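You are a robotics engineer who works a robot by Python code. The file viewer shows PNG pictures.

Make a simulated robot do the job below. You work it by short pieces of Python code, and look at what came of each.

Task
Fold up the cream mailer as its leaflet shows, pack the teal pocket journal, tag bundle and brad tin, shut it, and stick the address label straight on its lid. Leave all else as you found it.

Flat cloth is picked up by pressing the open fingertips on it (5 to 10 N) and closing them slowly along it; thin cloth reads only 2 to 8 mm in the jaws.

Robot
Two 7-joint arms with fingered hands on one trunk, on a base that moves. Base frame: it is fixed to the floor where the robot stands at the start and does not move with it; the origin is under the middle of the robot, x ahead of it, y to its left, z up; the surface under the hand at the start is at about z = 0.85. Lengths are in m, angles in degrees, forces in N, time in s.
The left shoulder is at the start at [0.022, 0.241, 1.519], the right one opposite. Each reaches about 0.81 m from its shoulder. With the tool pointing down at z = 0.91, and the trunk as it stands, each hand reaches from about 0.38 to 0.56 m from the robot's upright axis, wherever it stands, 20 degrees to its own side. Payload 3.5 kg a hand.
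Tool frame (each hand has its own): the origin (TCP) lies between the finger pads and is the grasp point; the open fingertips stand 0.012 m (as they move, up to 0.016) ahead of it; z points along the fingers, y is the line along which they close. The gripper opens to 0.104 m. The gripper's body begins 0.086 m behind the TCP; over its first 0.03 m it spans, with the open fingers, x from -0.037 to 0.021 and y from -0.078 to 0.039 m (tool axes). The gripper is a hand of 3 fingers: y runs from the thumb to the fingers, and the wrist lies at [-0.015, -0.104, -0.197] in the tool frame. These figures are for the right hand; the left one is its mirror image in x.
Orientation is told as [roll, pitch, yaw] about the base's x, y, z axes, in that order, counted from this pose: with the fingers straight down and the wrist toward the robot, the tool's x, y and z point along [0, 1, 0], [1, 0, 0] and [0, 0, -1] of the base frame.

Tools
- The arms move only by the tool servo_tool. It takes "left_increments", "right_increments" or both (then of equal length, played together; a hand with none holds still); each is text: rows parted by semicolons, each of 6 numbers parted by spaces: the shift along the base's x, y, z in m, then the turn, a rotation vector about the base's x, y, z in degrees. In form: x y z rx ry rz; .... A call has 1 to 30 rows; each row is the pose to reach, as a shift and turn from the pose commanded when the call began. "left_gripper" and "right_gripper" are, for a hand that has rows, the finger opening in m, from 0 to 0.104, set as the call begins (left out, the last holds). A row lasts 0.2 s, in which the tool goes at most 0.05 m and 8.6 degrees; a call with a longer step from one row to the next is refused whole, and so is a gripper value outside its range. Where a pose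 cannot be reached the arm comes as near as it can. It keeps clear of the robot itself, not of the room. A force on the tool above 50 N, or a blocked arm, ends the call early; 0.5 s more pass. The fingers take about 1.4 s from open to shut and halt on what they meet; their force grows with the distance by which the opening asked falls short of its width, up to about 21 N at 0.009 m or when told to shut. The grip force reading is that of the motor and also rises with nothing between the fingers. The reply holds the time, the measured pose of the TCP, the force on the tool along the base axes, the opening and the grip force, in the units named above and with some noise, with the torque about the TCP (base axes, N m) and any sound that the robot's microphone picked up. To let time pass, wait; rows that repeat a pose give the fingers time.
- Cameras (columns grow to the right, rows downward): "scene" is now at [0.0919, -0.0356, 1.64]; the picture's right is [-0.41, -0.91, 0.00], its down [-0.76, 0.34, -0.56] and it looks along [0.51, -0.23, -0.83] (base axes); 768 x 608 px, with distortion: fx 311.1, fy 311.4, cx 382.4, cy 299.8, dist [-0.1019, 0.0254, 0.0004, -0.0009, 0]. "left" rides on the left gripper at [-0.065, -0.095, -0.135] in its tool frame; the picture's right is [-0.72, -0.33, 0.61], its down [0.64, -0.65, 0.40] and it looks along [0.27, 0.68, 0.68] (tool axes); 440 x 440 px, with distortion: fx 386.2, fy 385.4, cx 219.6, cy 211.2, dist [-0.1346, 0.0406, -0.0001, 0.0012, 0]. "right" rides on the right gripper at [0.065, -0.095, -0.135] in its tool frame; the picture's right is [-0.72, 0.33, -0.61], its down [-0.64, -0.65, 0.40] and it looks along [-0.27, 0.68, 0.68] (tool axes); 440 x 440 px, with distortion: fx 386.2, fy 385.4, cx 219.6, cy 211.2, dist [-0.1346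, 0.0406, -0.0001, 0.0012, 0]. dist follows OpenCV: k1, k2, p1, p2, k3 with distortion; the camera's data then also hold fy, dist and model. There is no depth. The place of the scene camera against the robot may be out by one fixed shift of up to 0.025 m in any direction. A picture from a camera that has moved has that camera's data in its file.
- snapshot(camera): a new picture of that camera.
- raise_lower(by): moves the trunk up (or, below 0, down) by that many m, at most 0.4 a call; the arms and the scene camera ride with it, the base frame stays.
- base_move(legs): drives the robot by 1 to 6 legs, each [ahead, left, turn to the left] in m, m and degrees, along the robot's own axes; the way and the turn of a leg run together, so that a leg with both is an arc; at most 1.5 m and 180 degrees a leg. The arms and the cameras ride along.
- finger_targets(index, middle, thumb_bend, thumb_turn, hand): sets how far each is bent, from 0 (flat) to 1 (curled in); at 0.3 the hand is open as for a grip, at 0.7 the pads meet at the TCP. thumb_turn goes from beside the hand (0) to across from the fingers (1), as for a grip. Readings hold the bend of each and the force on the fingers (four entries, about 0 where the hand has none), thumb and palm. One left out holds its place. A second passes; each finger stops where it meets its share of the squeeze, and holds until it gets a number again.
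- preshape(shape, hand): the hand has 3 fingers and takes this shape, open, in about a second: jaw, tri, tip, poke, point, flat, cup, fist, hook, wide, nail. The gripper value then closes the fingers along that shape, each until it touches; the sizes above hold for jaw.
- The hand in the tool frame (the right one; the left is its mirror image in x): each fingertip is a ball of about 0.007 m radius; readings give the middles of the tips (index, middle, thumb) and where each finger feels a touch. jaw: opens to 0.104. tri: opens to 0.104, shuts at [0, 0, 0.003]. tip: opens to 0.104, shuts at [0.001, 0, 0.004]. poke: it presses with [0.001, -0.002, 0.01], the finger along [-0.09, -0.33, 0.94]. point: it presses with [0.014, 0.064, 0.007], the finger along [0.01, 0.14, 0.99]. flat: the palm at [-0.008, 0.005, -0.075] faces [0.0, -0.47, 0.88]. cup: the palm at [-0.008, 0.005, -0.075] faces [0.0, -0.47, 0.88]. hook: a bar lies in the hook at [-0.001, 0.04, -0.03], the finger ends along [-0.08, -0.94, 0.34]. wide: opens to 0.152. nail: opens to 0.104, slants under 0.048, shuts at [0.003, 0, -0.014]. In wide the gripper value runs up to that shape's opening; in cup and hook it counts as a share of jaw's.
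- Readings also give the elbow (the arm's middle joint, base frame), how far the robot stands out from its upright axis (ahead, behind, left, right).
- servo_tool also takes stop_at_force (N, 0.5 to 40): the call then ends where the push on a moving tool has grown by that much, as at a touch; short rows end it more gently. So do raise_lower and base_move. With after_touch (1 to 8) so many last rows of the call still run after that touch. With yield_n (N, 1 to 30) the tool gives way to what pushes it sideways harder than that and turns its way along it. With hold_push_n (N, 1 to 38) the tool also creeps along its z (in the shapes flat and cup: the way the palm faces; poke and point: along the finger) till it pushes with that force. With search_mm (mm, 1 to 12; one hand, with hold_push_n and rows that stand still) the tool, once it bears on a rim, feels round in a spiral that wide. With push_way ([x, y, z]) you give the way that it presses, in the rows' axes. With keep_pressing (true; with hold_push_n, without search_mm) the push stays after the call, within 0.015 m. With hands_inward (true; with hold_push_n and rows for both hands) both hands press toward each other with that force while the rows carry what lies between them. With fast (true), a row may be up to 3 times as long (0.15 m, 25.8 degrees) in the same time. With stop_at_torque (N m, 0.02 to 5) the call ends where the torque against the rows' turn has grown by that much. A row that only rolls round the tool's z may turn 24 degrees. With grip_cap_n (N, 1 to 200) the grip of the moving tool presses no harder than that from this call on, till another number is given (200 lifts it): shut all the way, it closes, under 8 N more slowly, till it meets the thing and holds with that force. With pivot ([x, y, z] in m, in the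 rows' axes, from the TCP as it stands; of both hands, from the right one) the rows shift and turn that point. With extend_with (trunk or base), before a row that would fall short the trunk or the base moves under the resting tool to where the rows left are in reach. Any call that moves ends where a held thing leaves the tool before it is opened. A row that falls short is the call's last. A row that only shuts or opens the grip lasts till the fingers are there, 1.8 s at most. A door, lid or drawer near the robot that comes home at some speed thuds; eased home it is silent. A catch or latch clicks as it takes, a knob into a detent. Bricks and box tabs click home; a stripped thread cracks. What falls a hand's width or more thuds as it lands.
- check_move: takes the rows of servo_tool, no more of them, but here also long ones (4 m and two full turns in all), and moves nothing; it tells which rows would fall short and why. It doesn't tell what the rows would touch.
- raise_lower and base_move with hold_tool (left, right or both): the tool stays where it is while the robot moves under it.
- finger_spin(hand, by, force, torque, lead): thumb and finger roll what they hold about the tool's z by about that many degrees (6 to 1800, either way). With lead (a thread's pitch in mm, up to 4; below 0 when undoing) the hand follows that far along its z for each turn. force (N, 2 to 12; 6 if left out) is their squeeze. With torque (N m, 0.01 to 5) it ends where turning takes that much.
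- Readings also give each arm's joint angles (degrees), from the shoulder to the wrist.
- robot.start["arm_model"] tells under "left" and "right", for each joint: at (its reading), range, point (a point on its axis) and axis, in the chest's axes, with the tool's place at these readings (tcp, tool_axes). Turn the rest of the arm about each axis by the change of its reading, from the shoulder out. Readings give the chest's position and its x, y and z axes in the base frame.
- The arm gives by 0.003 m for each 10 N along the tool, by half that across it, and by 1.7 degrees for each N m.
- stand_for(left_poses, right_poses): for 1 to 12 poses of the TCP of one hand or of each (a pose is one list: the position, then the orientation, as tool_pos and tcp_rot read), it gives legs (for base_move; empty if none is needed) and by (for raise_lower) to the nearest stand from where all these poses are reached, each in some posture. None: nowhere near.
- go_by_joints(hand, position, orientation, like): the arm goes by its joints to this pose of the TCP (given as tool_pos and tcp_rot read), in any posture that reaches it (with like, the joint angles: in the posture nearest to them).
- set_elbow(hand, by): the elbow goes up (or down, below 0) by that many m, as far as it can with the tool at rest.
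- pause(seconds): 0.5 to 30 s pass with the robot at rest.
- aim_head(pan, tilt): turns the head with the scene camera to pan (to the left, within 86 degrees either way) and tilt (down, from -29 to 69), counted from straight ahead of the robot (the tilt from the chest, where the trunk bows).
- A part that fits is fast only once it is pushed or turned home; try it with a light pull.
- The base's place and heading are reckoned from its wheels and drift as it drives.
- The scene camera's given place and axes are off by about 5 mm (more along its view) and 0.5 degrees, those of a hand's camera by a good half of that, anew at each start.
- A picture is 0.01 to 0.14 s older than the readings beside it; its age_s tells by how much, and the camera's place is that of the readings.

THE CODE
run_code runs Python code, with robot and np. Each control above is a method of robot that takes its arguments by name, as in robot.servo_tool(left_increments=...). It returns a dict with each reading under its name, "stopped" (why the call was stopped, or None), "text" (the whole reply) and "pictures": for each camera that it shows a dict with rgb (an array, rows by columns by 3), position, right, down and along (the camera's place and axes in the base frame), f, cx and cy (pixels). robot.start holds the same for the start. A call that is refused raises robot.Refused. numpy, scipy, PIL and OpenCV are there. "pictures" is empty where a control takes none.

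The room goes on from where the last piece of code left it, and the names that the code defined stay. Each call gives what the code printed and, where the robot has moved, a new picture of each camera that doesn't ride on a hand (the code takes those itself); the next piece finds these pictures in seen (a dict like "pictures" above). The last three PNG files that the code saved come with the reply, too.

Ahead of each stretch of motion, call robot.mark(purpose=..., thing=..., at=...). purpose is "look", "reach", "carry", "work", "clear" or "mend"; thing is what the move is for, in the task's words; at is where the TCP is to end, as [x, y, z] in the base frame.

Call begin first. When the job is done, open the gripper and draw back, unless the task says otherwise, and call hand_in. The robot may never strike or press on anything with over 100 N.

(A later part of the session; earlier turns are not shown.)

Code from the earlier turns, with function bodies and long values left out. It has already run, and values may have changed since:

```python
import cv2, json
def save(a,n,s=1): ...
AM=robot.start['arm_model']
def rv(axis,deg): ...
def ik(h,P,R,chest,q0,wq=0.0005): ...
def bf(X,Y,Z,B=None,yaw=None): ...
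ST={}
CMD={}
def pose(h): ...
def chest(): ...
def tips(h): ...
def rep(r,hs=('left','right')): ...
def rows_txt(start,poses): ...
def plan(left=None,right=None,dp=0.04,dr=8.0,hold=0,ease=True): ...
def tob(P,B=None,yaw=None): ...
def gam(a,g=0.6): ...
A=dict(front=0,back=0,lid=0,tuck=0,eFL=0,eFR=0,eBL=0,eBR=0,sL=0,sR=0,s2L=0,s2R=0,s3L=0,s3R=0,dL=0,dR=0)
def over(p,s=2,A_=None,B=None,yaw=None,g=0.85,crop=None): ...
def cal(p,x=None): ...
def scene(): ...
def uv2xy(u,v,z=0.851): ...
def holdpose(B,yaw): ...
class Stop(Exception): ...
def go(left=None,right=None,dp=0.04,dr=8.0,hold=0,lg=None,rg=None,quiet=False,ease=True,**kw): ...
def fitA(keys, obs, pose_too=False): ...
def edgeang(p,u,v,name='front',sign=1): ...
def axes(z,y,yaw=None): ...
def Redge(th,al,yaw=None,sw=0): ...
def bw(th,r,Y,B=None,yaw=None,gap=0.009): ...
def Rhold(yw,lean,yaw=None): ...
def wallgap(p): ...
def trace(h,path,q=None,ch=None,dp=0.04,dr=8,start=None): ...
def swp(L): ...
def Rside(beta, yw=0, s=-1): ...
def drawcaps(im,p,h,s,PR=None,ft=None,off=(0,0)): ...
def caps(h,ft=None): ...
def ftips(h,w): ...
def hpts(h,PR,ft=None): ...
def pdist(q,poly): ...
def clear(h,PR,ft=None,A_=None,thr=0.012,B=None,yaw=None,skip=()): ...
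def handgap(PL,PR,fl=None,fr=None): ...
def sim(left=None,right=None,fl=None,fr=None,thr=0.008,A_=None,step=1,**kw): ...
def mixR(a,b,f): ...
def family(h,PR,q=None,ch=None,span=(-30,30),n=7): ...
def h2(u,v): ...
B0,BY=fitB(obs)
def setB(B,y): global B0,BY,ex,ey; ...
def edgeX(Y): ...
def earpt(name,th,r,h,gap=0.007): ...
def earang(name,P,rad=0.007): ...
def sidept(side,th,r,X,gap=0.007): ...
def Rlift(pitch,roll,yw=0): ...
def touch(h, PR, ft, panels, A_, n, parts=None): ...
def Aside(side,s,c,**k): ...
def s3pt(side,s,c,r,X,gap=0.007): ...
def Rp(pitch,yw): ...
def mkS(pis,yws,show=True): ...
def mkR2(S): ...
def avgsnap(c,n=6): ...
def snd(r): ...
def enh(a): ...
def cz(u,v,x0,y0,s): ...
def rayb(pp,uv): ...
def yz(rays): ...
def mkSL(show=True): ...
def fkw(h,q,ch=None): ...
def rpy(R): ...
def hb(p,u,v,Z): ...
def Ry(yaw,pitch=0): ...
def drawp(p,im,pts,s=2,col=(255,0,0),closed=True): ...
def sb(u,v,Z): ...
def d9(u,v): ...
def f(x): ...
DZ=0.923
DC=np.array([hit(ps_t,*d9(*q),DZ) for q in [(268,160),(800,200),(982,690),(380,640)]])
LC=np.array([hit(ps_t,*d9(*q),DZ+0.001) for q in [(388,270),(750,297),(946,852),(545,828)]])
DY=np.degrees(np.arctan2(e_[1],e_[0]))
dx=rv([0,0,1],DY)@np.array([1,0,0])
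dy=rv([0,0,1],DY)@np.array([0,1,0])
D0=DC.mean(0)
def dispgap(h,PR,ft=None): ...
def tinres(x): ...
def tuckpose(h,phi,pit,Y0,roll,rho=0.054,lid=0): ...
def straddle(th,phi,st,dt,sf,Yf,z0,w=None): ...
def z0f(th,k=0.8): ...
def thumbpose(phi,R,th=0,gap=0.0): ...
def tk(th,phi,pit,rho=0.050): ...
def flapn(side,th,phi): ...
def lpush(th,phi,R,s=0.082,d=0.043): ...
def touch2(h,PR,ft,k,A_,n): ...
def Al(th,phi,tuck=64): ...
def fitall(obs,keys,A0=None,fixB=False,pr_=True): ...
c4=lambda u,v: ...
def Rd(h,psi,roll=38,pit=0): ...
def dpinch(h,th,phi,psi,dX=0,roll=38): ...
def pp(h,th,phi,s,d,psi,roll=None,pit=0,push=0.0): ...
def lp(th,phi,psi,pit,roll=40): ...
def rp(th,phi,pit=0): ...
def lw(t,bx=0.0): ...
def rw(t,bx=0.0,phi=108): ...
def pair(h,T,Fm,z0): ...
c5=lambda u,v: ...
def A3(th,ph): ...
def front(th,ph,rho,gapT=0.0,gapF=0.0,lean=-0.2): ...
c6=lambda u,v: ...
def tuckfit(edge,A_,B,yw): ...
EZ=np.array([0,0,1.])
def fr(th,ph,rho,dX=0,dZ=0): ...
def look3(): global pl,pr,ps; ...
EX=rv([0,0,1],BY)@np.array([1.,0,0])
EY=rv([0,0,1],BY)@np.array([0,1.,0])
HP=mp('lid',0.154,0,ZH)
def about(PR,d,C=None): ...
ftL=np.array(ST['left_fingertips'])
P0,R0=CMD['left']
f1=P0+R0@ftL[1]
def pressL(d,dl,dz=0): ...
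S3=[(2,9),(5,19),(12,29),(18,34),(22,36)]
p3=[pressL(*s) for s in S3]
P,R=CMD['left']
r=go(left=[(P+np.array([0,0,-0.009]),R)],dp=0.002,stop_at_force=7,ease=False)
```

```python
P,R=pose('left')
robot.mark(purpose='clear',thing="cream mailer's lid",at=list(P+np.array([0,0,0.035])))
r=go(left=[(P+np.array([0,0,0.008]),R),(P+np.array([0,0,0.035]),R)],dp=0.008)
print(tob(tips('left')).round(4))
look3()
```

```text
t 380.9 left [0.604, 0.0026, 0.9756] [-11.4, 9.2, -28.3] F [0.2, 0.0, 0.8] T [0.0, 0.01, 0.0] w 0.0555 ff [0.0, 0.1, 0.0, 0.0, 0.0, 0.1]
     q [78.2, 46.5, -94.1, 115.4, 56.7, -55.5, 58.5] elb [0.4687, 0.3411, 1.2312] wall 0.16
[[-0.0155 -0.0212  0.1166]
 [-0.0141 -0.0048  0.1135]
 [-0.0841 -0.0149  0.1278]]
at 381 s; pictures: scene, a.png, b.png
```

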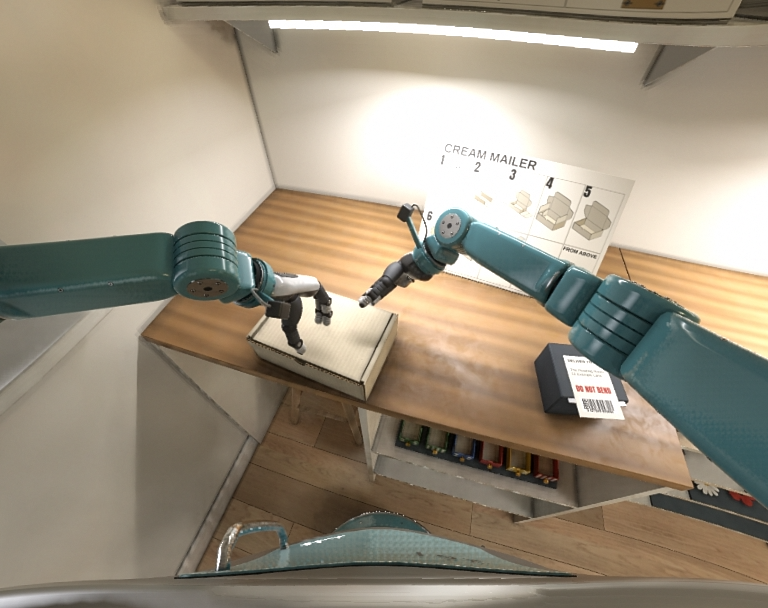

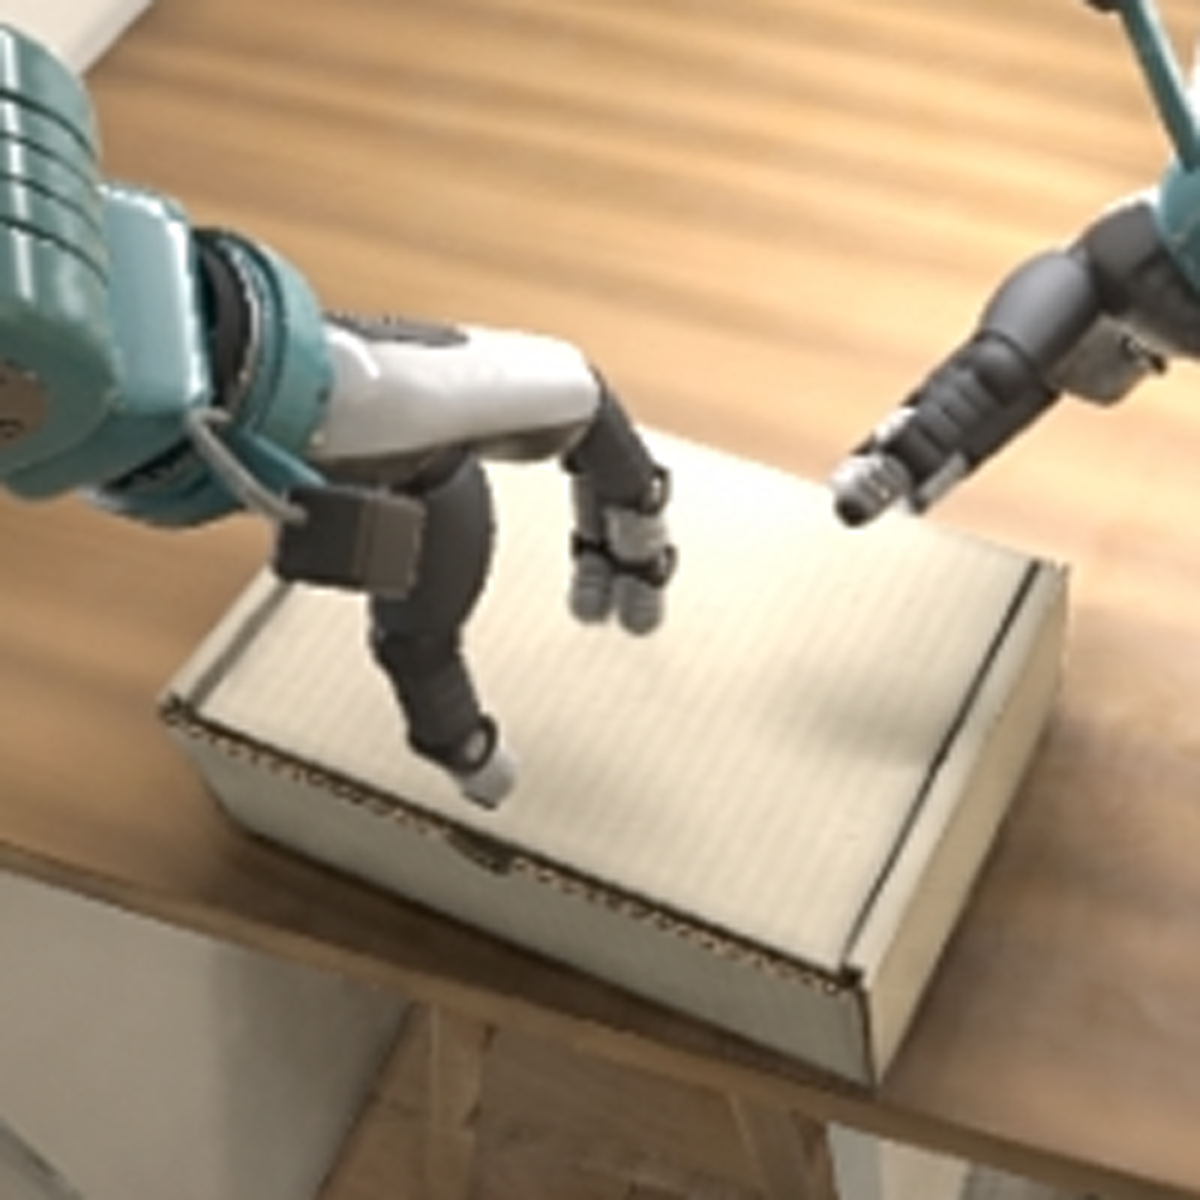

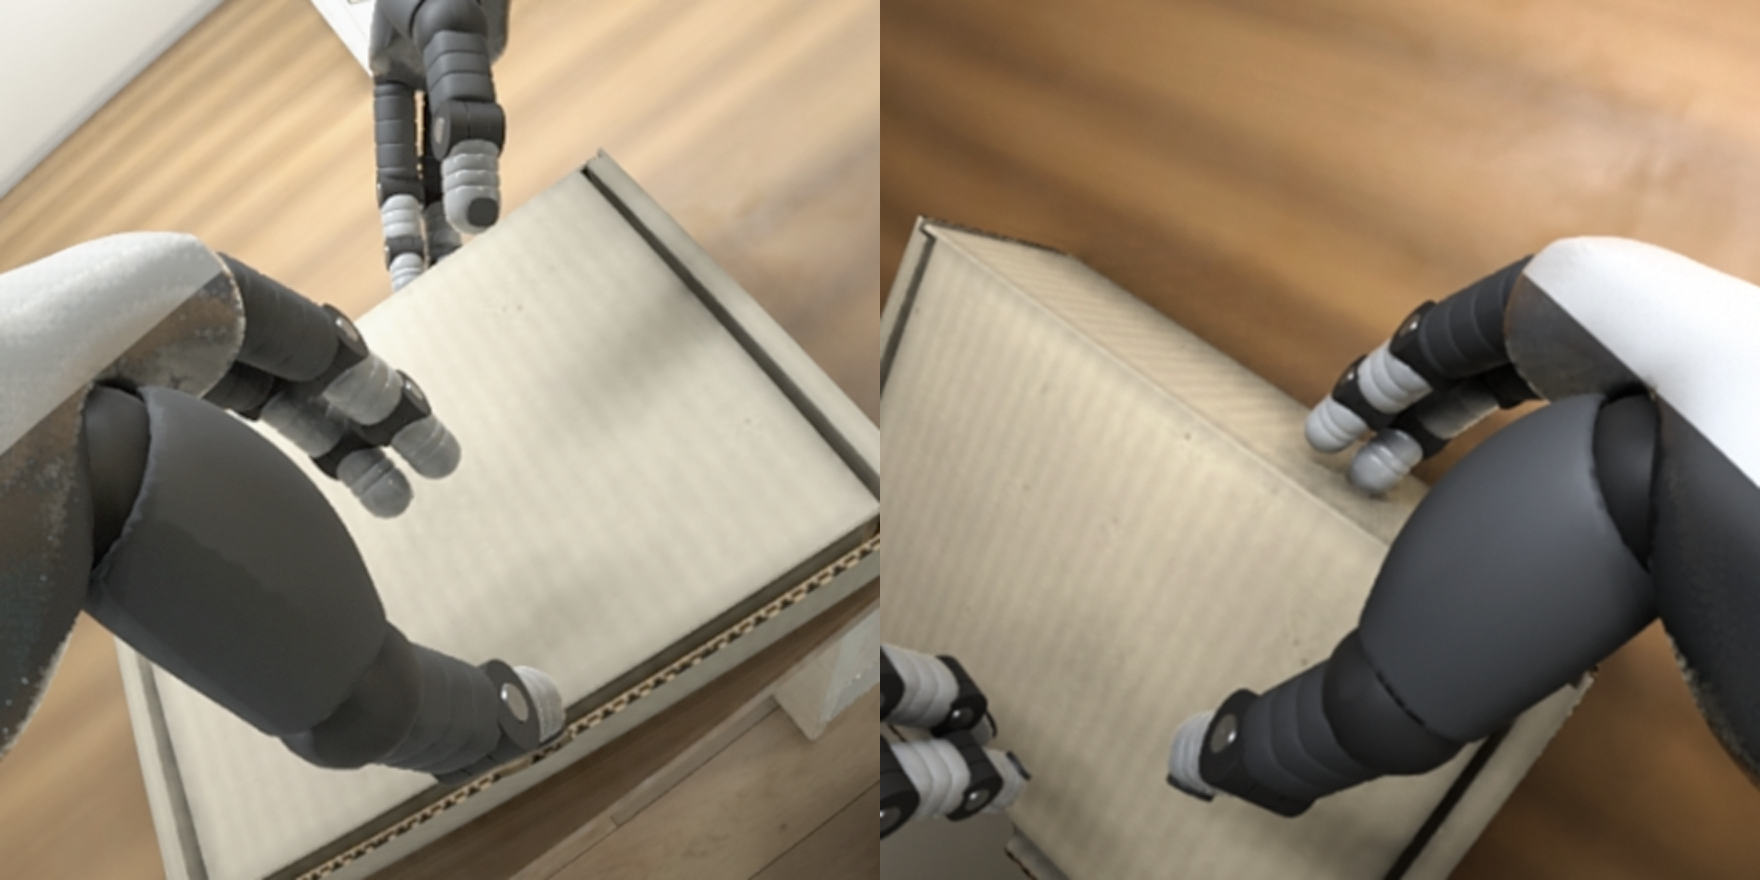

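```python
A['lid']=91.4; A['tuck']=86
ps=avgsnap('scene',8)
im=cv2.resize(ps['rgb'][325:435,520:645],None,fx=10,fy=10,interpolation=cv2.INTER_CUBIC); save(im,'a.png')
save(cv2.resize(gam(ps['rgb'][325:435,520:645],0.55),None,fx=10,fy=10,interpolation=cv2.INTER_CUBIC),'b.png')
print(D0,DZ,DY,dx,dy); print(DC); print(LC); print(ps['position'])
print({k:v for k,v in ST.items() if k not in ('text',)})
```

```text
[ 0.51285243 -0.47438536  0.923     ] 0.923 -11.909648185412118 [ 0.97847425 -0.20636896  0.        ] [0.20636896 0.97847425 0.        ]
[[ 0.57695037 -0.42855872  0.923     ]
 [ 0.5543257  -0.54435589  0.923     ]
 [ 0.44752738 -0.5202346   0.923     ]
 [ 0.47260627 -0.40439224  0.923     ]]
[[ 0.54808269 -0.44203863  0.924     ]
 [ 0.53293345 -0.51865167  0.924     ]
 [ 0.41945911 -0.49385002  0.924     ]
 [ 0.43413441 -0.41887483  0.924     ]]
[ 0.30032784 -0.07901516  1.40664151]
{'stopped': None, 't': 380.9, 'left_tool_pos': [0.604, 0.0026, 0.9756], 'left_tcp_rot': [-11.4, 9.2, -28.3], 'left_wrist_force': [0.2, 0.0, 0.8], 'left_ft_torque': [0.0, 0.01, 0.0], 'left_width': 0.0555, 'left_grasp_force': 0.0, 'left_shape': 'wide', 'left_bend': [0.49, 0.49, 0.49, 1.0], 'left_finger forces': [0.0, 0.1, 0.0, 0.0, 0.0, 0.1], 'left_fingertips': [[-0.0058, 0.0335, 0.0039], [0.0108, 0.0354, 0.0034], [0.0002, -0.036, 0.0026]], 'left_joint angles': [78.2, 46.5, -94.1, 115.4, 56.7, -55.5, 58.5], 'left_elbow': [0.4687, 0.3411, 1.2312], 'right_tool_pos': [0.6907, -0.0869, 0.9427], 'right_tcp_rot': [53.7, 50.5, 0.4], 'right_wrist_force': [0.2, -0.5, 0.4], 'right_ft_torque': [-0.04, 0.01, 0.01], 'right_width': 0.0774, 'right_grasp_force': 0.0, 'right_shape': 'wide', 'right_bend': [0.41, 0.41, 0.4, 0.99], 'right_finger forces': [0.0, 0.2, 0.0, 0.1, 0.0, 0.1], 'right_fingertips': [[0.0063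, 0.0448, 0.0034], [-0.011, 0.0449, 0.0035], [-0.0003, -0.0462, 0.0025]], 'right_joint angles': [63.2, 9.6, -67.7, 46.1, 95.8, -63.7, 54.2], 'right_elbow': [0.4514, -0.3636, 1.152], 'trunk travel left (down, up)': [-0.391, 0.363], 'robot x, y, heading': [0.1668, -0.0663, -5.3], 'stands out': [0.6, 0.24, 0.502, 0.34], 'chest position': [0.1936, -0.074, 1.2972], 'chest axes': [[0.9938, -0.0888, -0.0661], [0.089, 0.996, 0.0], [0.0659, -0.0059, 0.9978]], 'head pan, tilt': [0.0, 50.0], 'arm_model': {'left': {'at': [1.21, 1.54, -60.63, 101.36, -30.48, -81.81, 60.25], 'range': [[-66.0, 170.0], [-23.0, 147.0], [-147.0, 147.0], [2.0, 144.0], [-164.0, 164.0], [-115.0, 115.0], [-172.0, 172.0]], 'point': [[0.02, 0.1735, 0.0], [0.02, 0.2405, 0.0], [0.0219, 0.243, -0.0904], [0.0405, 0.2236, -0.3018], [0.0864, 0.1429, -0.3136], [0.1767, -0.0198, -0.2788], [0.21, -0.0198, -0.3226]], 'axis': [[0.0, -1.0, 0.0], [0.9998, 0.0, 0.0212], [-0.0212, -0.027, 0.9994], [-0.871, -0.4903, -0.0317], [-0.4771, 0.8594, -0.184], [-0.6911, -0.4962, -0.5256], [-0.6054, 0.0001, 0.7959]], 'slides': [False, False, False, False, False, False, False], 'tcp': [0.282, -0.0349, -0.4756], 'tool_axes': [[0.0001, 1.0, -0.0001], [1.0, -0.0001, 0.0045], [0.0045, -0.0001, -1.0]]}, 'right': {'at': [-23.67, 50.31, 5.1, 109.21, 38.36, -46.49, 15.91], 'range': [[-66.0, 170.0], [-23.0, 147.0], [-147.0, 147.0], [2.0, 144.0], [-164.0, 164.0], [-115.0, 115.0], [-172.0, 172.0]], 'point': [[0.02, -0.1735, 0.0], [0.02, -0.2405, 0.0], [-0.0032, -0.3102, -0.0529], [-0.0303, -0.4742, -0.1861], [0.0582, -0.4779, -0.2164], [0.2421, -0.4401, -0.2402], [0.2754, -0.4401, -0.284]], 'axis': [[0.0, -1.0, 0.0], [-0.9159, 0.0, 0.4014], [-0.2563, -0.7695, -0.5849], [0.2263, -0.6361, 0.7377], [0.9717, 0.1996, -0.126], [0.2191, -0.9613, 0.1668],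 [0.6053, -0.0002, -0.796]], 'slides': [False, False, False, False, False, False, False], 'tcp': [0.3474, -0.4251, -0.437], 'tool_axes': [[-0.0009, 1.0, -0.0009], [1.0, 0.0009, 0.0044], [0.0044, -0.0009, -1.0]]}}, "left joints allow a turn about the tool's z of": [190.0, -140.0], "right joints allow a turn about the tool's z of": [20.0, -50.0], 'left_touch': [None, [0.0158, 0.0322, 0.0112], None], 'stopped in row 6 (left hand)': "the force on the tool changed by as much as was asked; the commanded pose now lies on the row's line, as far along as the tool got", 'left_mean force': [3.34, 5.39, 0.55], 'left_still pressing with': 14, 'right_mean force': [-2.98, -3.42, 1.75], 'right_touch': [None, [-0.0152, 0.0454, 0.0114], None], 'stopped in row 6 (right hand)': "the force on the tool changed by as much as was asked; the commanded pose now lies on the row's line, as far along as the tool got", 'stopped in row 4 (right hand)': "the force on the tool changed by as much as was asked; the commanded pose now lies on the row's line, as far along as the tool got", 'stopped in row 7 (right hand)': "the force on the tool changed by as much as was asked; the commanded pose now lies on the row's line, as far along as the tool got", 'stopped in row 3 (left hand)': "the force on the tool changed by as much as was asked; the commanded pose now lies on the row's line, as far along as the tool got", 'stopped in row 4 (left hand)': 'the held thing left the tool; the commanded pose is now the measured one', 'stopped in row 2 (left hand)': 'the held thing left the tool; the commanded pose is now the measured one', 'stopped in row 5 (right hand)': 'the held thing left the tool; the commanded pose is now the measured one', 'right_still pressing with': 15, 'heard': 'click, click', 'left hand out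 of reach, approached as far as the arm can': 'row 1', 'cut short': 'leg 1', 'stopped in row 2 (right hand)': 'the held thing left the tool; the commanded pose is now the measured one', 'stopped in row 3 (right hand)': "the force on the tool changed by as much as was asked; the commanded pose now lies on the row's line, as far along as the tool got", 'stopped in row 5 (left hand)': "the force on the tool changed by as much as was asked; the commanded pose now lies on the row's line, as far along as the tool got"}
at 381 s; pictures: a.png, b.png
```

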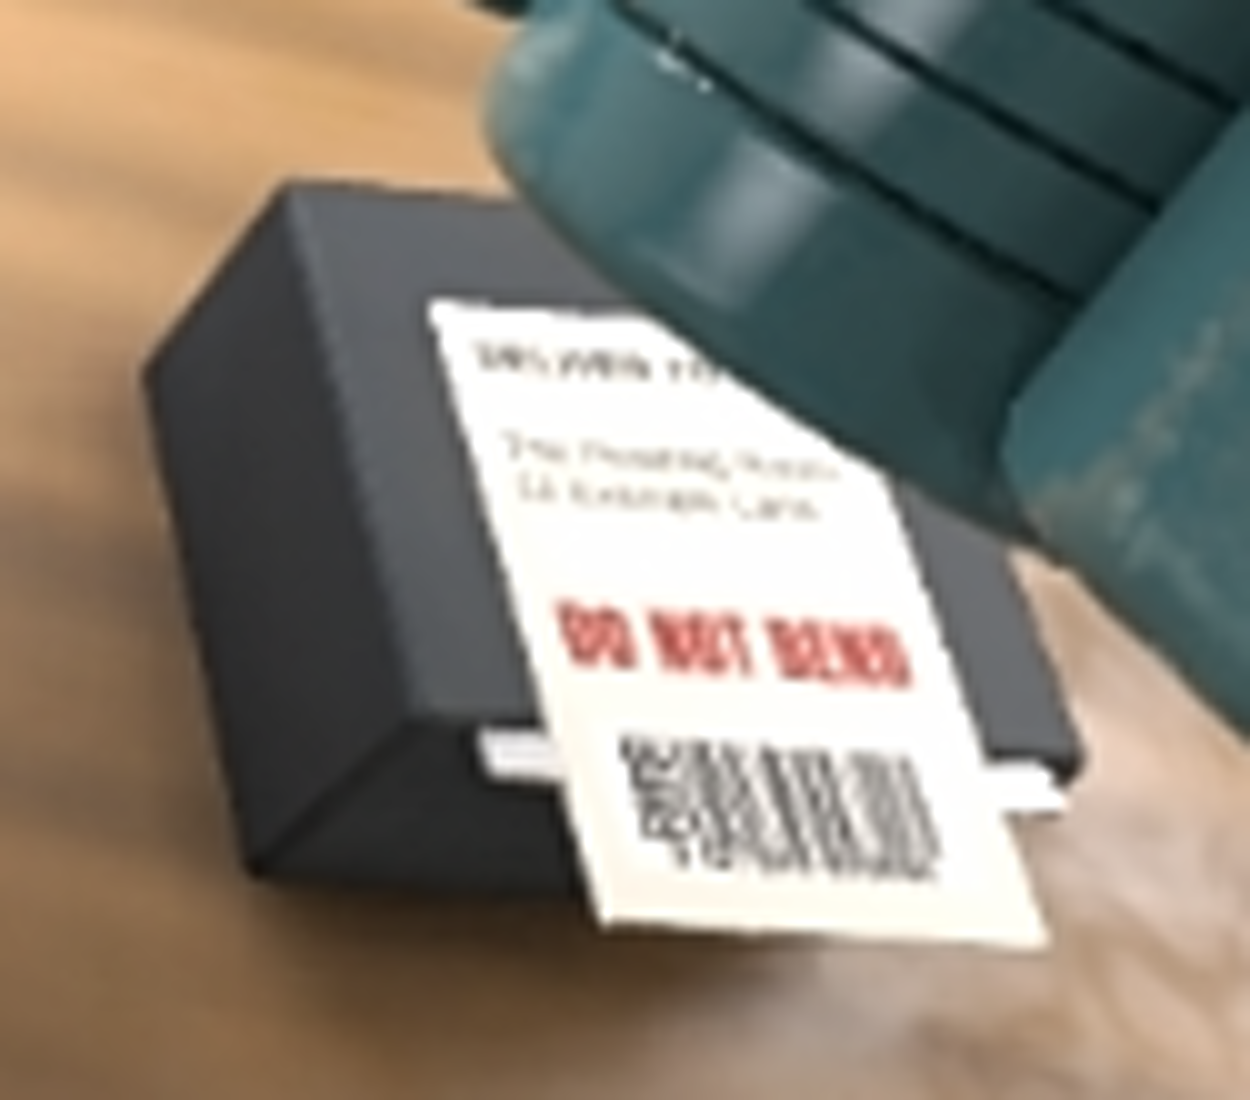

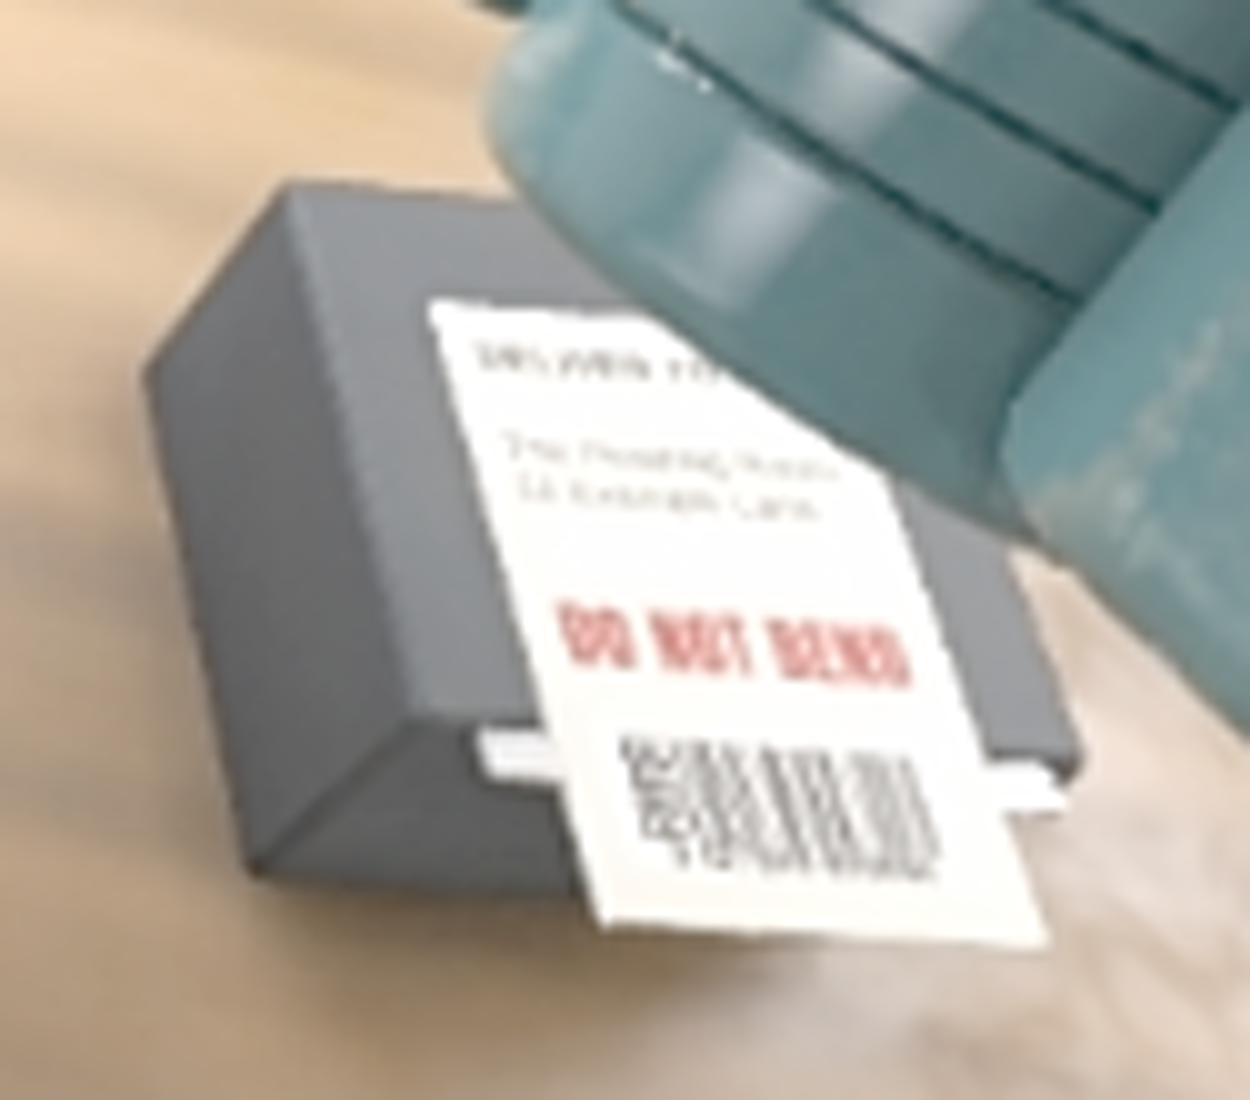

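```python
rngR=np.array(AM['right']['range'])
def labR(yaw,tilt,rel,flip,dip=0):
    # label frame: x along label (toward far end), tilt = far end down; hand yawed by rel in the label's plane
    L=rv([0,0,1],yaw)@rv([0,1,0],tilt)
    z=rv([0,0,1],rel)@np.array([1.,0,0]); y=np.array([0,0,-1. if flip else 1.])
    R=np.c_[np.cross(y,z),y,z]
    R=rv(rv([0,0,1],rel)@np.array([0,1.,0]),dip)@R
    return L@R
rs=np.random.RandomState(0)
def sols(h,P,R,ch,n=14):
    out=[]
    for k in range(n):
        q0=rngR[:,0]+(rngR[:,1]-rngR[:,0])*(0.15+0.7*rs.rand(7))
        q,e,er,pts=ik(h,P,R,ch,q0)
        if e<0.002 and er<1: out.append((min((q-rngR[:,0]).min(),(rngR[:,1]-q).min()),q,pts))
    out.sort(key=lambda t:-t[0]); return out
Ppick=D0+dx*(-0.079)+np.array([0,0,0.001]); Pplace=bf(-0.047,0,0.0745+0.033)
cp,cR=chest()
for dz in (0,-0.12):
  ch=(cp+np.array([0,0,dz]),cR)
  for flip in (0,1):
    for rel in (-30,0,30,55):
        a=sols('right',Ppick,labR(DY,0,rel,flip),ch,8); b=sols('right',Pplace,labR(BY,18,rel,flip),ch,8)
        print(dz,flip,rel,'pick',(round(a[0][0]),a[0][1].round(),a[0][2][3].round(2)) if a else None,'place',(round(b[0][0]),b[0][1].round(),b[0][2][3].round(2)) if b else None)
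```

```text
0 0 -30 pick (23, array([-23.,  -0.,   3.,  79.,  28.,  81., -26.]), array([ 0.08, -0.31,  1.01])) place None
0 0 0 pick (32, array([-27.,  20.,  -5.,  76.,  27.,  83.,  -5.]), array([ 0.06, -0.41,  1.04])) place None
0 0 30 pick (16, array([-10.,   4.,  43.,  62., -36.,  99.,  53.]), array([ 0.14, -0.35,  1.  ])) place (10, array([  36.,  -13., -104.,   55.,  108.,   95.,  -55.]), array([ 0.35, -0.23,  1.05]))
0 0 55 pick (3, array([ -1.,  35., -13.,  38.,  -0., 112.,  43.]), array([ 0.19, -0.48,  1.04])) place (23, array([  24.,   -0.,  -78.,   64., -113.,  -65.,  148.]), array([ 0.3 , -0.3 ,  1.01]))
0 1 -30 pick (12, array([  30.,   60.,  -95.,  132.,  -21., -103.,  -56.]), array([ 0.24, -0.57,  1.14])) place None
0 1 0 pick (11, array([ -4.,  78., -68., 133., -44., -65., -65.]), array([ 0.17, -0.6 ,  1.21])) place None
0 1 30 pick (22, array([ -4.,  91., -69., 122., -78., -36., -42.]), array([ 0.17, -0.62,  1.28])) place (17, array([ 58.,  -6., -92.,  90.,  17., -85., -85.]), array([ 0.44, -0.27,  1.12]))
0 1 55 pick (36, array([-30.,  21.,  37., 108.,  87., -77., 100.]), array([ 0.05, -0.43,  1.05])) place (32, array([ 62.,   9., -97., 102.,  18., -60., -97.]), array([ 0.44, -0.36,  1.13]))
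-0.12 0 -30 pick (16, array([-23.,  42., -37., 113.,  67.,  99., -68.]), array([ 0.09, -0.5 ,  0.95])) place None
-0.12 0 0 pick (25, array([-34.,  56., -29., 111.,  61.,  90., -37.]), array([ 0.08, -0.55,  1.02])) place None
-0.12 0 30 pick (35, array([-31.,  12.,  30.,  99., -14.,  72.,  52.]), array([ 0.04, -0.38,  0.92])) place (15, array([ 21.,  -8., -73.,  86., -95., -71.,  98.]), array([ 0.29, -0.26,  0.9 ]))
-0.12 0 55 pick (28, array([-27.,  44.,   7.,  83.,   6.,  87.,  48.]), array([ 0.09, -0.52,  0.98])) place (23, array([ 10.,  -0., -57.,  94.,  63.,  37., -52.]), array([ 0.24, -0.29,  0.88]))
-0.12 1 -30 pick None place None
-0.12 1 0 pick None place None
-0.12 1 30 pick (2, array([ 24., 114., -87., 142., 105.,  27., 141.]), array([ 0.13, -0.6 ,  1.27])) place (15, array([  88.,   -8.,  -98.,  100., -135.,   87.,  110.]), array([ 0.49, -0.27,  1.14]))
-0.12 1 55 pick (19, array([  74.,  116., -112.,  125.,  -29.,   27., -100.]), array([ 0.06, -0.59,  1.2 ])) place (8, array([  52.,    4.,  -69.,  113., -156.,   84.,   61.]), array([ 0.42, -0.33,  0.98]))
at 381 s; pictures: none, as the robot has not moved
```

```python
REL=35
Rpk=labR(DY,0,REL,0); Ppk=D0+dx*(-0.080)+np.array([0,0,0.001])
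Pc,Rc=CMD['right']
pre=(Ppk-Rpk[:,2]*0.05,Rpk)
pathR=[(Pc+EX*0.012+EZ*0.035-EY*0.01,Rc),(np.array([0.64,-0.21,1.03]),mixR(Rc,Rpk,0.2)),(np.array([0.50,-0.36,1.03]),mixR(Rc,Rpk,0.55)),(np.array([0.40,-0.45,0.975]),mixR(Rc,Rpk,0.85)),pre,(Ppk,Rpk)]
q=trace('right',pathR)
Rpl=labR(BY,18,REL,0); Ppl=bf(-0.047,0,0.0745+0.033)
pathC=[(Ppk-dx*0.04+EZ*0.02,Rpk),(np.array([0.42,-0.33,1.02]),mixR(Rpk,Rpl,0.3)),(np.array([0.54,-0.1,1.02]),mixR(Rpk,Rpl,0.8)),(Ppl+EZ*0.03,Rpl),(Ppl,Rpl)]
trace('right',pathC,q=q,start=(Ppk,Rpk))
def chk(h,path):
    r=robot.check_move(**{h+'_increments':rows_txt(CMD[h],path)}); print(r['text'] if 'text' in r else r)
chk('right',pathR+pathC)
```

```text
0 [ 66.  13. -67.  51.  96. -67.  58.] err 0.000 0 elb [ 0.46 -0.38  1.16] wr [ 0.71 -0.27  1.12] 
1 [ 59.  48. -65. 105.  74. -51.  75.] err 0.000 0 elb [ 0.36 -0.54  1.18] wr [ 0.57 -0.36  1.19] 
2 [-49.  61.  16. 135. -24.  -6. 111.] err 0.000 0 elb [ 0.07 -0.57  1.19] wr [ 0.32 -0.47  1.11] 
3 [-38.  14.  30.  96. -22.  68.  66.] err 0.000 0 elb [ 0.01 -0.39  1.06] wr [ 0.2  -0.54  0.93] 
4 [-17.  16.  29.  56. -20. 104.  49.] err 0.000 0 elb [ 0.1  -0.41  1.02] wr [ 0.21 -0.57  0.82] 
5 [-13.  14.  27.  58. -23.  98.  47.] err 0.000 0 elb [ 0.12 -0.4   1.01] wr [ 0.26 -0.55  0.82] 
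0 [-22.  12.  29.  69. -21.  96.  49.] err 0.000 0 elb [ 0.08 -0.38  1.02] wr [ 0.22 -0.54  0.84] 
1 [-38.  -7.  22. 110. -29.  69.  50.] err 0.000 0 elb [ 0.01 -0.28  1.05] wr [ 0.23 -0.4   0.93] 
2 [-31. -22. -18. 103. -27.  40.   8.] err 0.000 0 elb [ 0.07 -0.18  1.05] wr [ 0.33 -0.14  0.96] 
3 [ -3. -22. -38.  68.  25.  50. -39.] err 0.000 0 elb [ 0.19 -0.19  1.02] wr [ 0.4  -0.01  0.94] 
4 [  1. -22. -38.  58.  25.  56. -36.] err 0.000 0 elb [ 0.21 -0.19  1.02] wr [ 0.4  -0.01  0.91] 
right hand would fall short: row 9 (row 9: the arm would meet the robot's body; short by 0.004 m and 0.0 degrees; the last pose is in reach with the trunk moved by -0.05 m; with extend_with the robot looks for a place from which the rows are in reach)
right fingertips at the last pose, as now bent (base frame): [[0.629, 0.015, 1.003], [0.63, -0.002, 1.0], [0.604, 0.022, 0.915]]
at 381 s; pictures: scene
```

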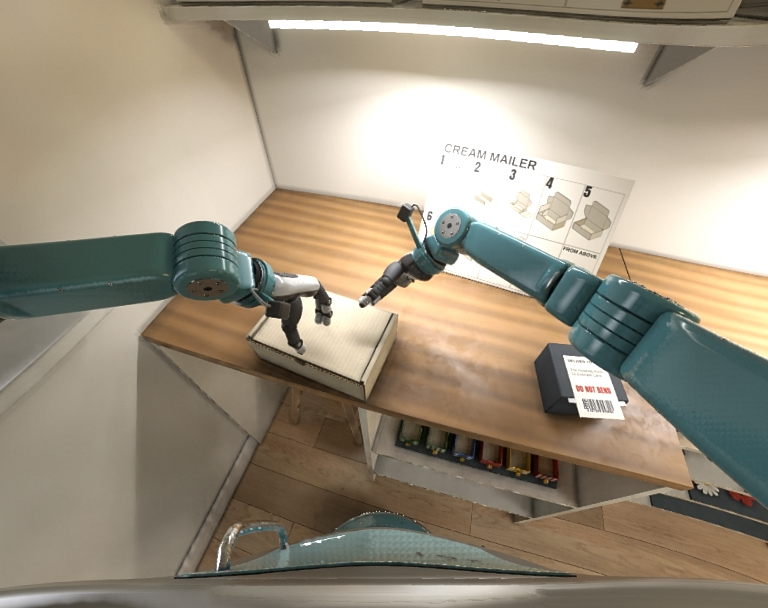

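```python
ft0=[[0.006,0.007,0.004],[-0.011,0.007,0.004],[0,-0.008,0.003]]
LZ=lambda X: 0.0765-(0.0805-X)*0.0245
def placeP(tilt,rel,Xfar=0.061,gl=0.108,lift=0.0):
    R=labR(BY,tilt,rel,0); t=np.radians(tilt)
    return (bf(Xfar-gl*np.cos(t),0,LZ(Xfar)+gl*np.sin(t)+lift),R)
for rel in (25,35,45,55):
    for tilt in (8,12,15,18):
        PR=placeP(tilt,rel); print(rel,tilt,tob(PR[0]).round(3),clear('right',PR,ft0,thr=0.012))
for rel in (35,45):
    Rk=labR(DY,0,rel,0,8); print(rel,dispgap('right',(Ppk,Rk),ft0),clear('right',(Ppk,Rk),ft0))
    Pp,Rp_=placeP(14,rel)
    pth=pathR[:3]+[(np.array([0.40,-0.45,0.975]),mixR(Rc,Rk,0.85)),(Ppk-Rk[:,2]*0.04,Rk),(Ppk,Rk),(Ppk-dx*0.03+EZ*0.03,Rk),(np.array([0.50,-0.30,1.02]),mixR(Rk,Rp_,0.3)),(np.array([0.58,-0.12,1.01]),mixR(Rk,Rp_,0.6)),(Pp+EZ*0.03,Rp_),(Pp,Rp_),(Pp-Rp_[:,2]*0.05,Rp_)]
    chk('right',pth)
```

```text
25 8 [-0.046 -0.     0.091] {'front': ('t1', -6), 'lid': ('t1', -6), 'tuck': ('t1', -3)}
25 12 [-0.045  0.     0.098] {'front': ('t1', 3), 'lid': ('t1', 3), 'tuck': ('t1', 6)}
25 15 [-0.043  0.     0.104] {'front': ('t1', 10), 'lid': ('t1', 10)}
25 18 [-0.042 -0.     0.109] {}
35 8 [-0.046 -0.     0.091] {'front': ('t1', -6), 'lid': ('t1', -6), 'tuck': ('t1', -3)}
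35 12 [-0.045  0.     0.098] {'front': ('t0', 3), 'lid': ('t1', 3), 'tuck': ('t1', 6)}
35 15 [-0.043  0.     0.104] {'front': ('t0', 10), 'lid': ('t1', 9)}
35 18 [-0.042 -0.     0.109] {}
45 8 [-0.046 -0.     0.091] {'front': ('t0', -9), 'lid': ('t1', -6), 'tuck': ('t1', -3)}
45 12 [-0.045  0.     0.098] {'front': ('t0', 1), 'lid': ('t1', 2), 'tuck': ('t0', 6)}
45 15 [-0.043  0.     0.104] {'front': ('t0', 8), 'lid': ('t1', 9)}
45 18 [-0.042 -0.     0.109] {}
55 8 [-0.046 -0.     0.091] {'front': ('t0', -9), 'lid': ('t1', -7), 'tuck': ('t0', -6)}
55 12 [-0.045  0.     0.098] {'front': ('t0', 0), 'lid': ('t1', 2), 'tuck': ('t0', 4)}
55 15 [-0.043  0.     0.104] {'front': ('t0', 7), 'lid': ('t1', 8), 'tuck': ('t0', 11)}
55 18 [-0.042 -0.     0.109] {}
35 [('f1', 10), ('f0', -2)] {}
right hand would fall short: row 10 (row 10: the arm would meet the robot's body; short by 0.125 m and 8.0 degrees; another posture of the arm reaches the last pose; with extend_with the robot looks for a place from which the rows are in reach)
right fingertips at the last pose, as now bent (base frame): [[0.58, 0.008, 1.008], [0.582, -0.009, 1.006], [0.561, 0.012, 0.919]]
45 [('f1', 9), ('f0', -2)] {'TABLE': ('wrist', 1)}
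right hand would fall short: row 10 (row 10: the arm would meet the robot's body; short by 0.094 m and 6.0 degrees; another posture of the arm reaches the last pose; with extend_with the robot looks for a place from which the rows are in reach)
right fingertips at the last pose, as now bent (base frame): [[0.581, 0.0, 1.007], [0.586, -0.016, 1.004], [0.562, 0.004, 0.918]]
at 381 s; pictures: scene
```

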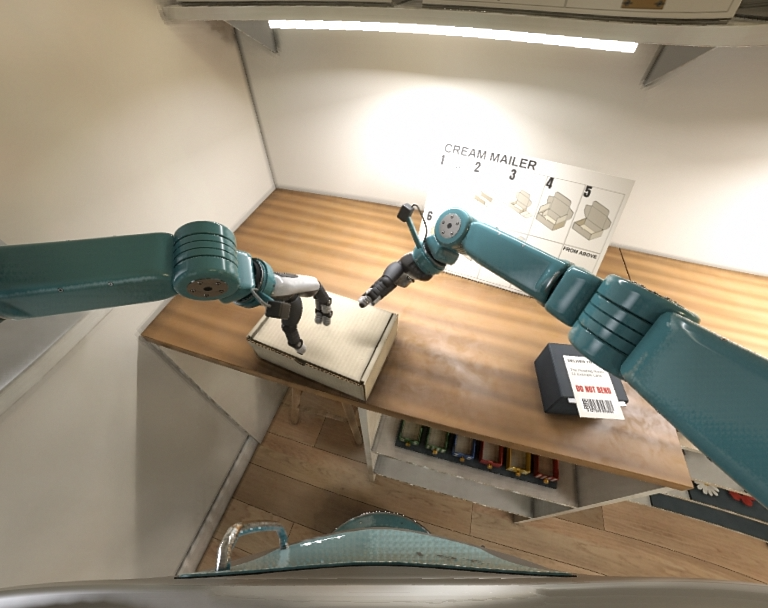

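```python
REL=35
Rpk=labR(DY,0,REL,0,4); pre=(Ppk-Rpk[:,2]*0.05,Rpk)
pathR=[(Pc+EX*0.012+EZ*0.035-EY*0.01,Rc),(np.array([0.63,-0.22,1.02]),mixR(Rc,Rpk,0.2)),(np.array([0.49,-0.36,1.02]),mixR(Rc,Rpk,0.52)),(np.array([0.395,-0.445,0.975]),mixR(Rc,Rpk,0.83)),pre]
D=plan(right=pathR,dp=0.04,dr=8)
for i,PR in enumerate(D['right']):
    w=max(0.04,0.077-0.0148*(i+1)); f=ftips('right',w)
    print(i,PR[0].round(3),clear('right',PR,f,thr=0.02),dispgap('right',PR,f),handgap(CMD['left'],PR,None,f))
chk('right',pathR+[(Ppk,Rpk)])
```

```text
0 [ 0.689 -0.089  0.945] {'back': ('f1', -4), 'lid': ('f0', 4)} [('wrist', 212), ('wrist', 233)] ('p0', 't2', 55)
1 [ 0.691 -0.094  0.956] {'back': ('f1', -4), 'lid': ('f1', -4)} [('wrist', 217), ('wrist', 238)] ('p0', 't2', 57)
2 [ 0.694 -0.103  0.976] {'back': ('f1', 15), 'lid': ('f1', 15)} [('wrist', 227), ('wrist', 246)] ('p0', 't2', 63)
3 [ 0.68  -0.128  0.985] {} [('wrist', 215), ('wrist', 231)] ('p0', 't2', 84)
4 [ 0.663 -0.16   0.997] {} [('wrist', 205), ('wrist', 217)] ('p0', 't2', 115)
5 [ 0.644 -0.193  1.01 ] {} [('wrist', 203), ('wrist', 208)] ('p0', 'f0', 149)
6 [ 0.625 -0.225  1.02 ] {} [('palm', 191), ('cuff', 204)] ('p0', 'f0', 180)
7 [ 0.6  -0.25  1.02] {} [('p1', 170), ('palm', 186)] ('p0', 'f0', 207)
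8 [ 0.575 -0.275  1.02 ] {} [('p1', 152), ('p1', 166)] ('p0', 'f0', 236)
9 [ 0.549 -0.301  1.02 ] {} [('p1', 136), ('p1', 147)] ('p0', 'f0', 267)
10 [ 0.524 -0.326  1.02 ] {} [('f1', 117), ('f1', 129)] ('p0', 'f0', 299)
11 [ 0.499 -0.351  1.02 ] {} [('t2', 98), ('t2', 108)] ('p0', 'f0', 331)
12 [ 0.479 -0.37   1.015] {} [('t2', 81), ('t2', 86)] ('p0', 'f0', 357)
13 [ 0.461 -0.386  1.006] {} [('t2', 70), ('t2', 66)] ('f0', 'f0', 379)
14 [ 0.443 -0.402  0.998] {} [('t2', 65), ('t2', 49)] ('cam', 'f0', 398)
15 [ 0.426 -0.417  0.99 ] {} [('t2', 65), ('t2', 41)] ('cam', 'f0', 417)
16 [ 0.408 -0.433  0.981] {} [('t2', 69), ('t2', 39)] ('cam', 'f0', 437)
17 [ 0.394 -0.448  0.971] {} [('t2', 71), ('t2', 39)] ('cam', 'f0', 456)
18 [ 0.392 -0.458  0.955] {} [('t2', 65), ('t2', 31)] ('cam', 'f0', 471)
19 [ 0.391 -0.467  0.943] {} [('f1', 61), ('t2', 29)] ('f0', 'f0', 482)
20 [ 0.39  -0.473  0.934] {} [('f1', 58), ('t2', 29)] ('f0', 'f0', 488)
21 [ 0.389 -0.476  0.929] {} [('f1', 56), ('f1', 30)] ('f0', 'f0', 492)
22 [ 0.389 -0.477  0.927] {} [('f1', 56), ('f1', 28)] ('f0', 'f0', 493)
every row is in reach
right fingertips at the last pose, as now bent (base frame): [[0.44, -0.45, 0.97], [0.447, -0.465, 0.97], [0.436, -0.458, 0.879]]
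at 381 s; pictures: scene
```

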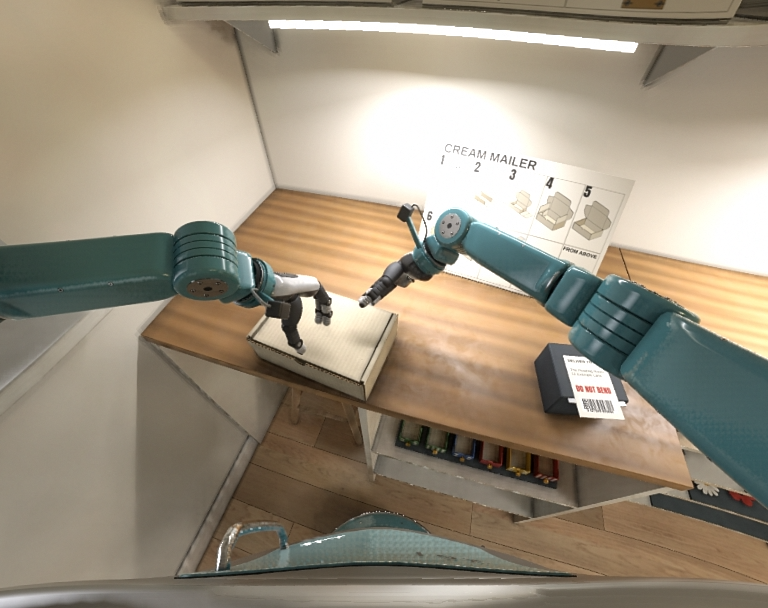

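```python
pathR[0]=(Pc+EX*0.018+EZ*0.035-EY*0.01,Rc); pathR[3]=(np.array([0.39,-0.445,0.98]),pathR[3][1])
D=plan(right=pathR,dp=0.04,dr=8); f=ftips('right',0.077)
mn=min(min(g[1] for g in dispgap('right',PR,f)) for PR in D['right']); print('min gap',mn,[clear('right',PR,f,thr=0.008) for PR in D['right'][:4]])
assert mn>18
robot.mark(purpose='reach',thing='address label',at=list(pre[0]))
r=go(right=pathR,dp=0.04,dr=8)
ps=avgsnap('scene',6); pr=avgsnap('right',3)
save(cv2.resize(ps['rgb'][320:470,510:670],None,fx=7,fy=7,interpolation=cv2.INTER_CUBIC),'a.png')
im=cv2.resize(gam(pr['rgb'],0.8),None,fx=2,fy=2,interpolation=cv2.INTER_CUBIC); im2=im.copy()
drawp(pr,im2,LC,2,(255,0,0)); drawp(pr,im2,DC,2,(0,255,0))
save(np.hstack([im,im2]),'b.png')
```

```text
min gap 40 [{'back': ('f1', 1)}, {'back': ('f1', 6)}, {}, {}]
t 386.9 right [0.3898, -0.4771, 0.9288] [-1.6, -86.2, 24.6] F [-0.1, -0.2, -0.3] T [0.01, 0.01, -0.01] w 0.0774 ff [0.0, 0.1, 0.0, 0.1, 0.0, 0.1]
     q [-25.1, 25.8, 13.7, 62.9, -4.8, 95.2, 38.9] elb [0.078, -0.4448, 1.0476]
at 387 s; pictures: scene, a.png, b.png
```

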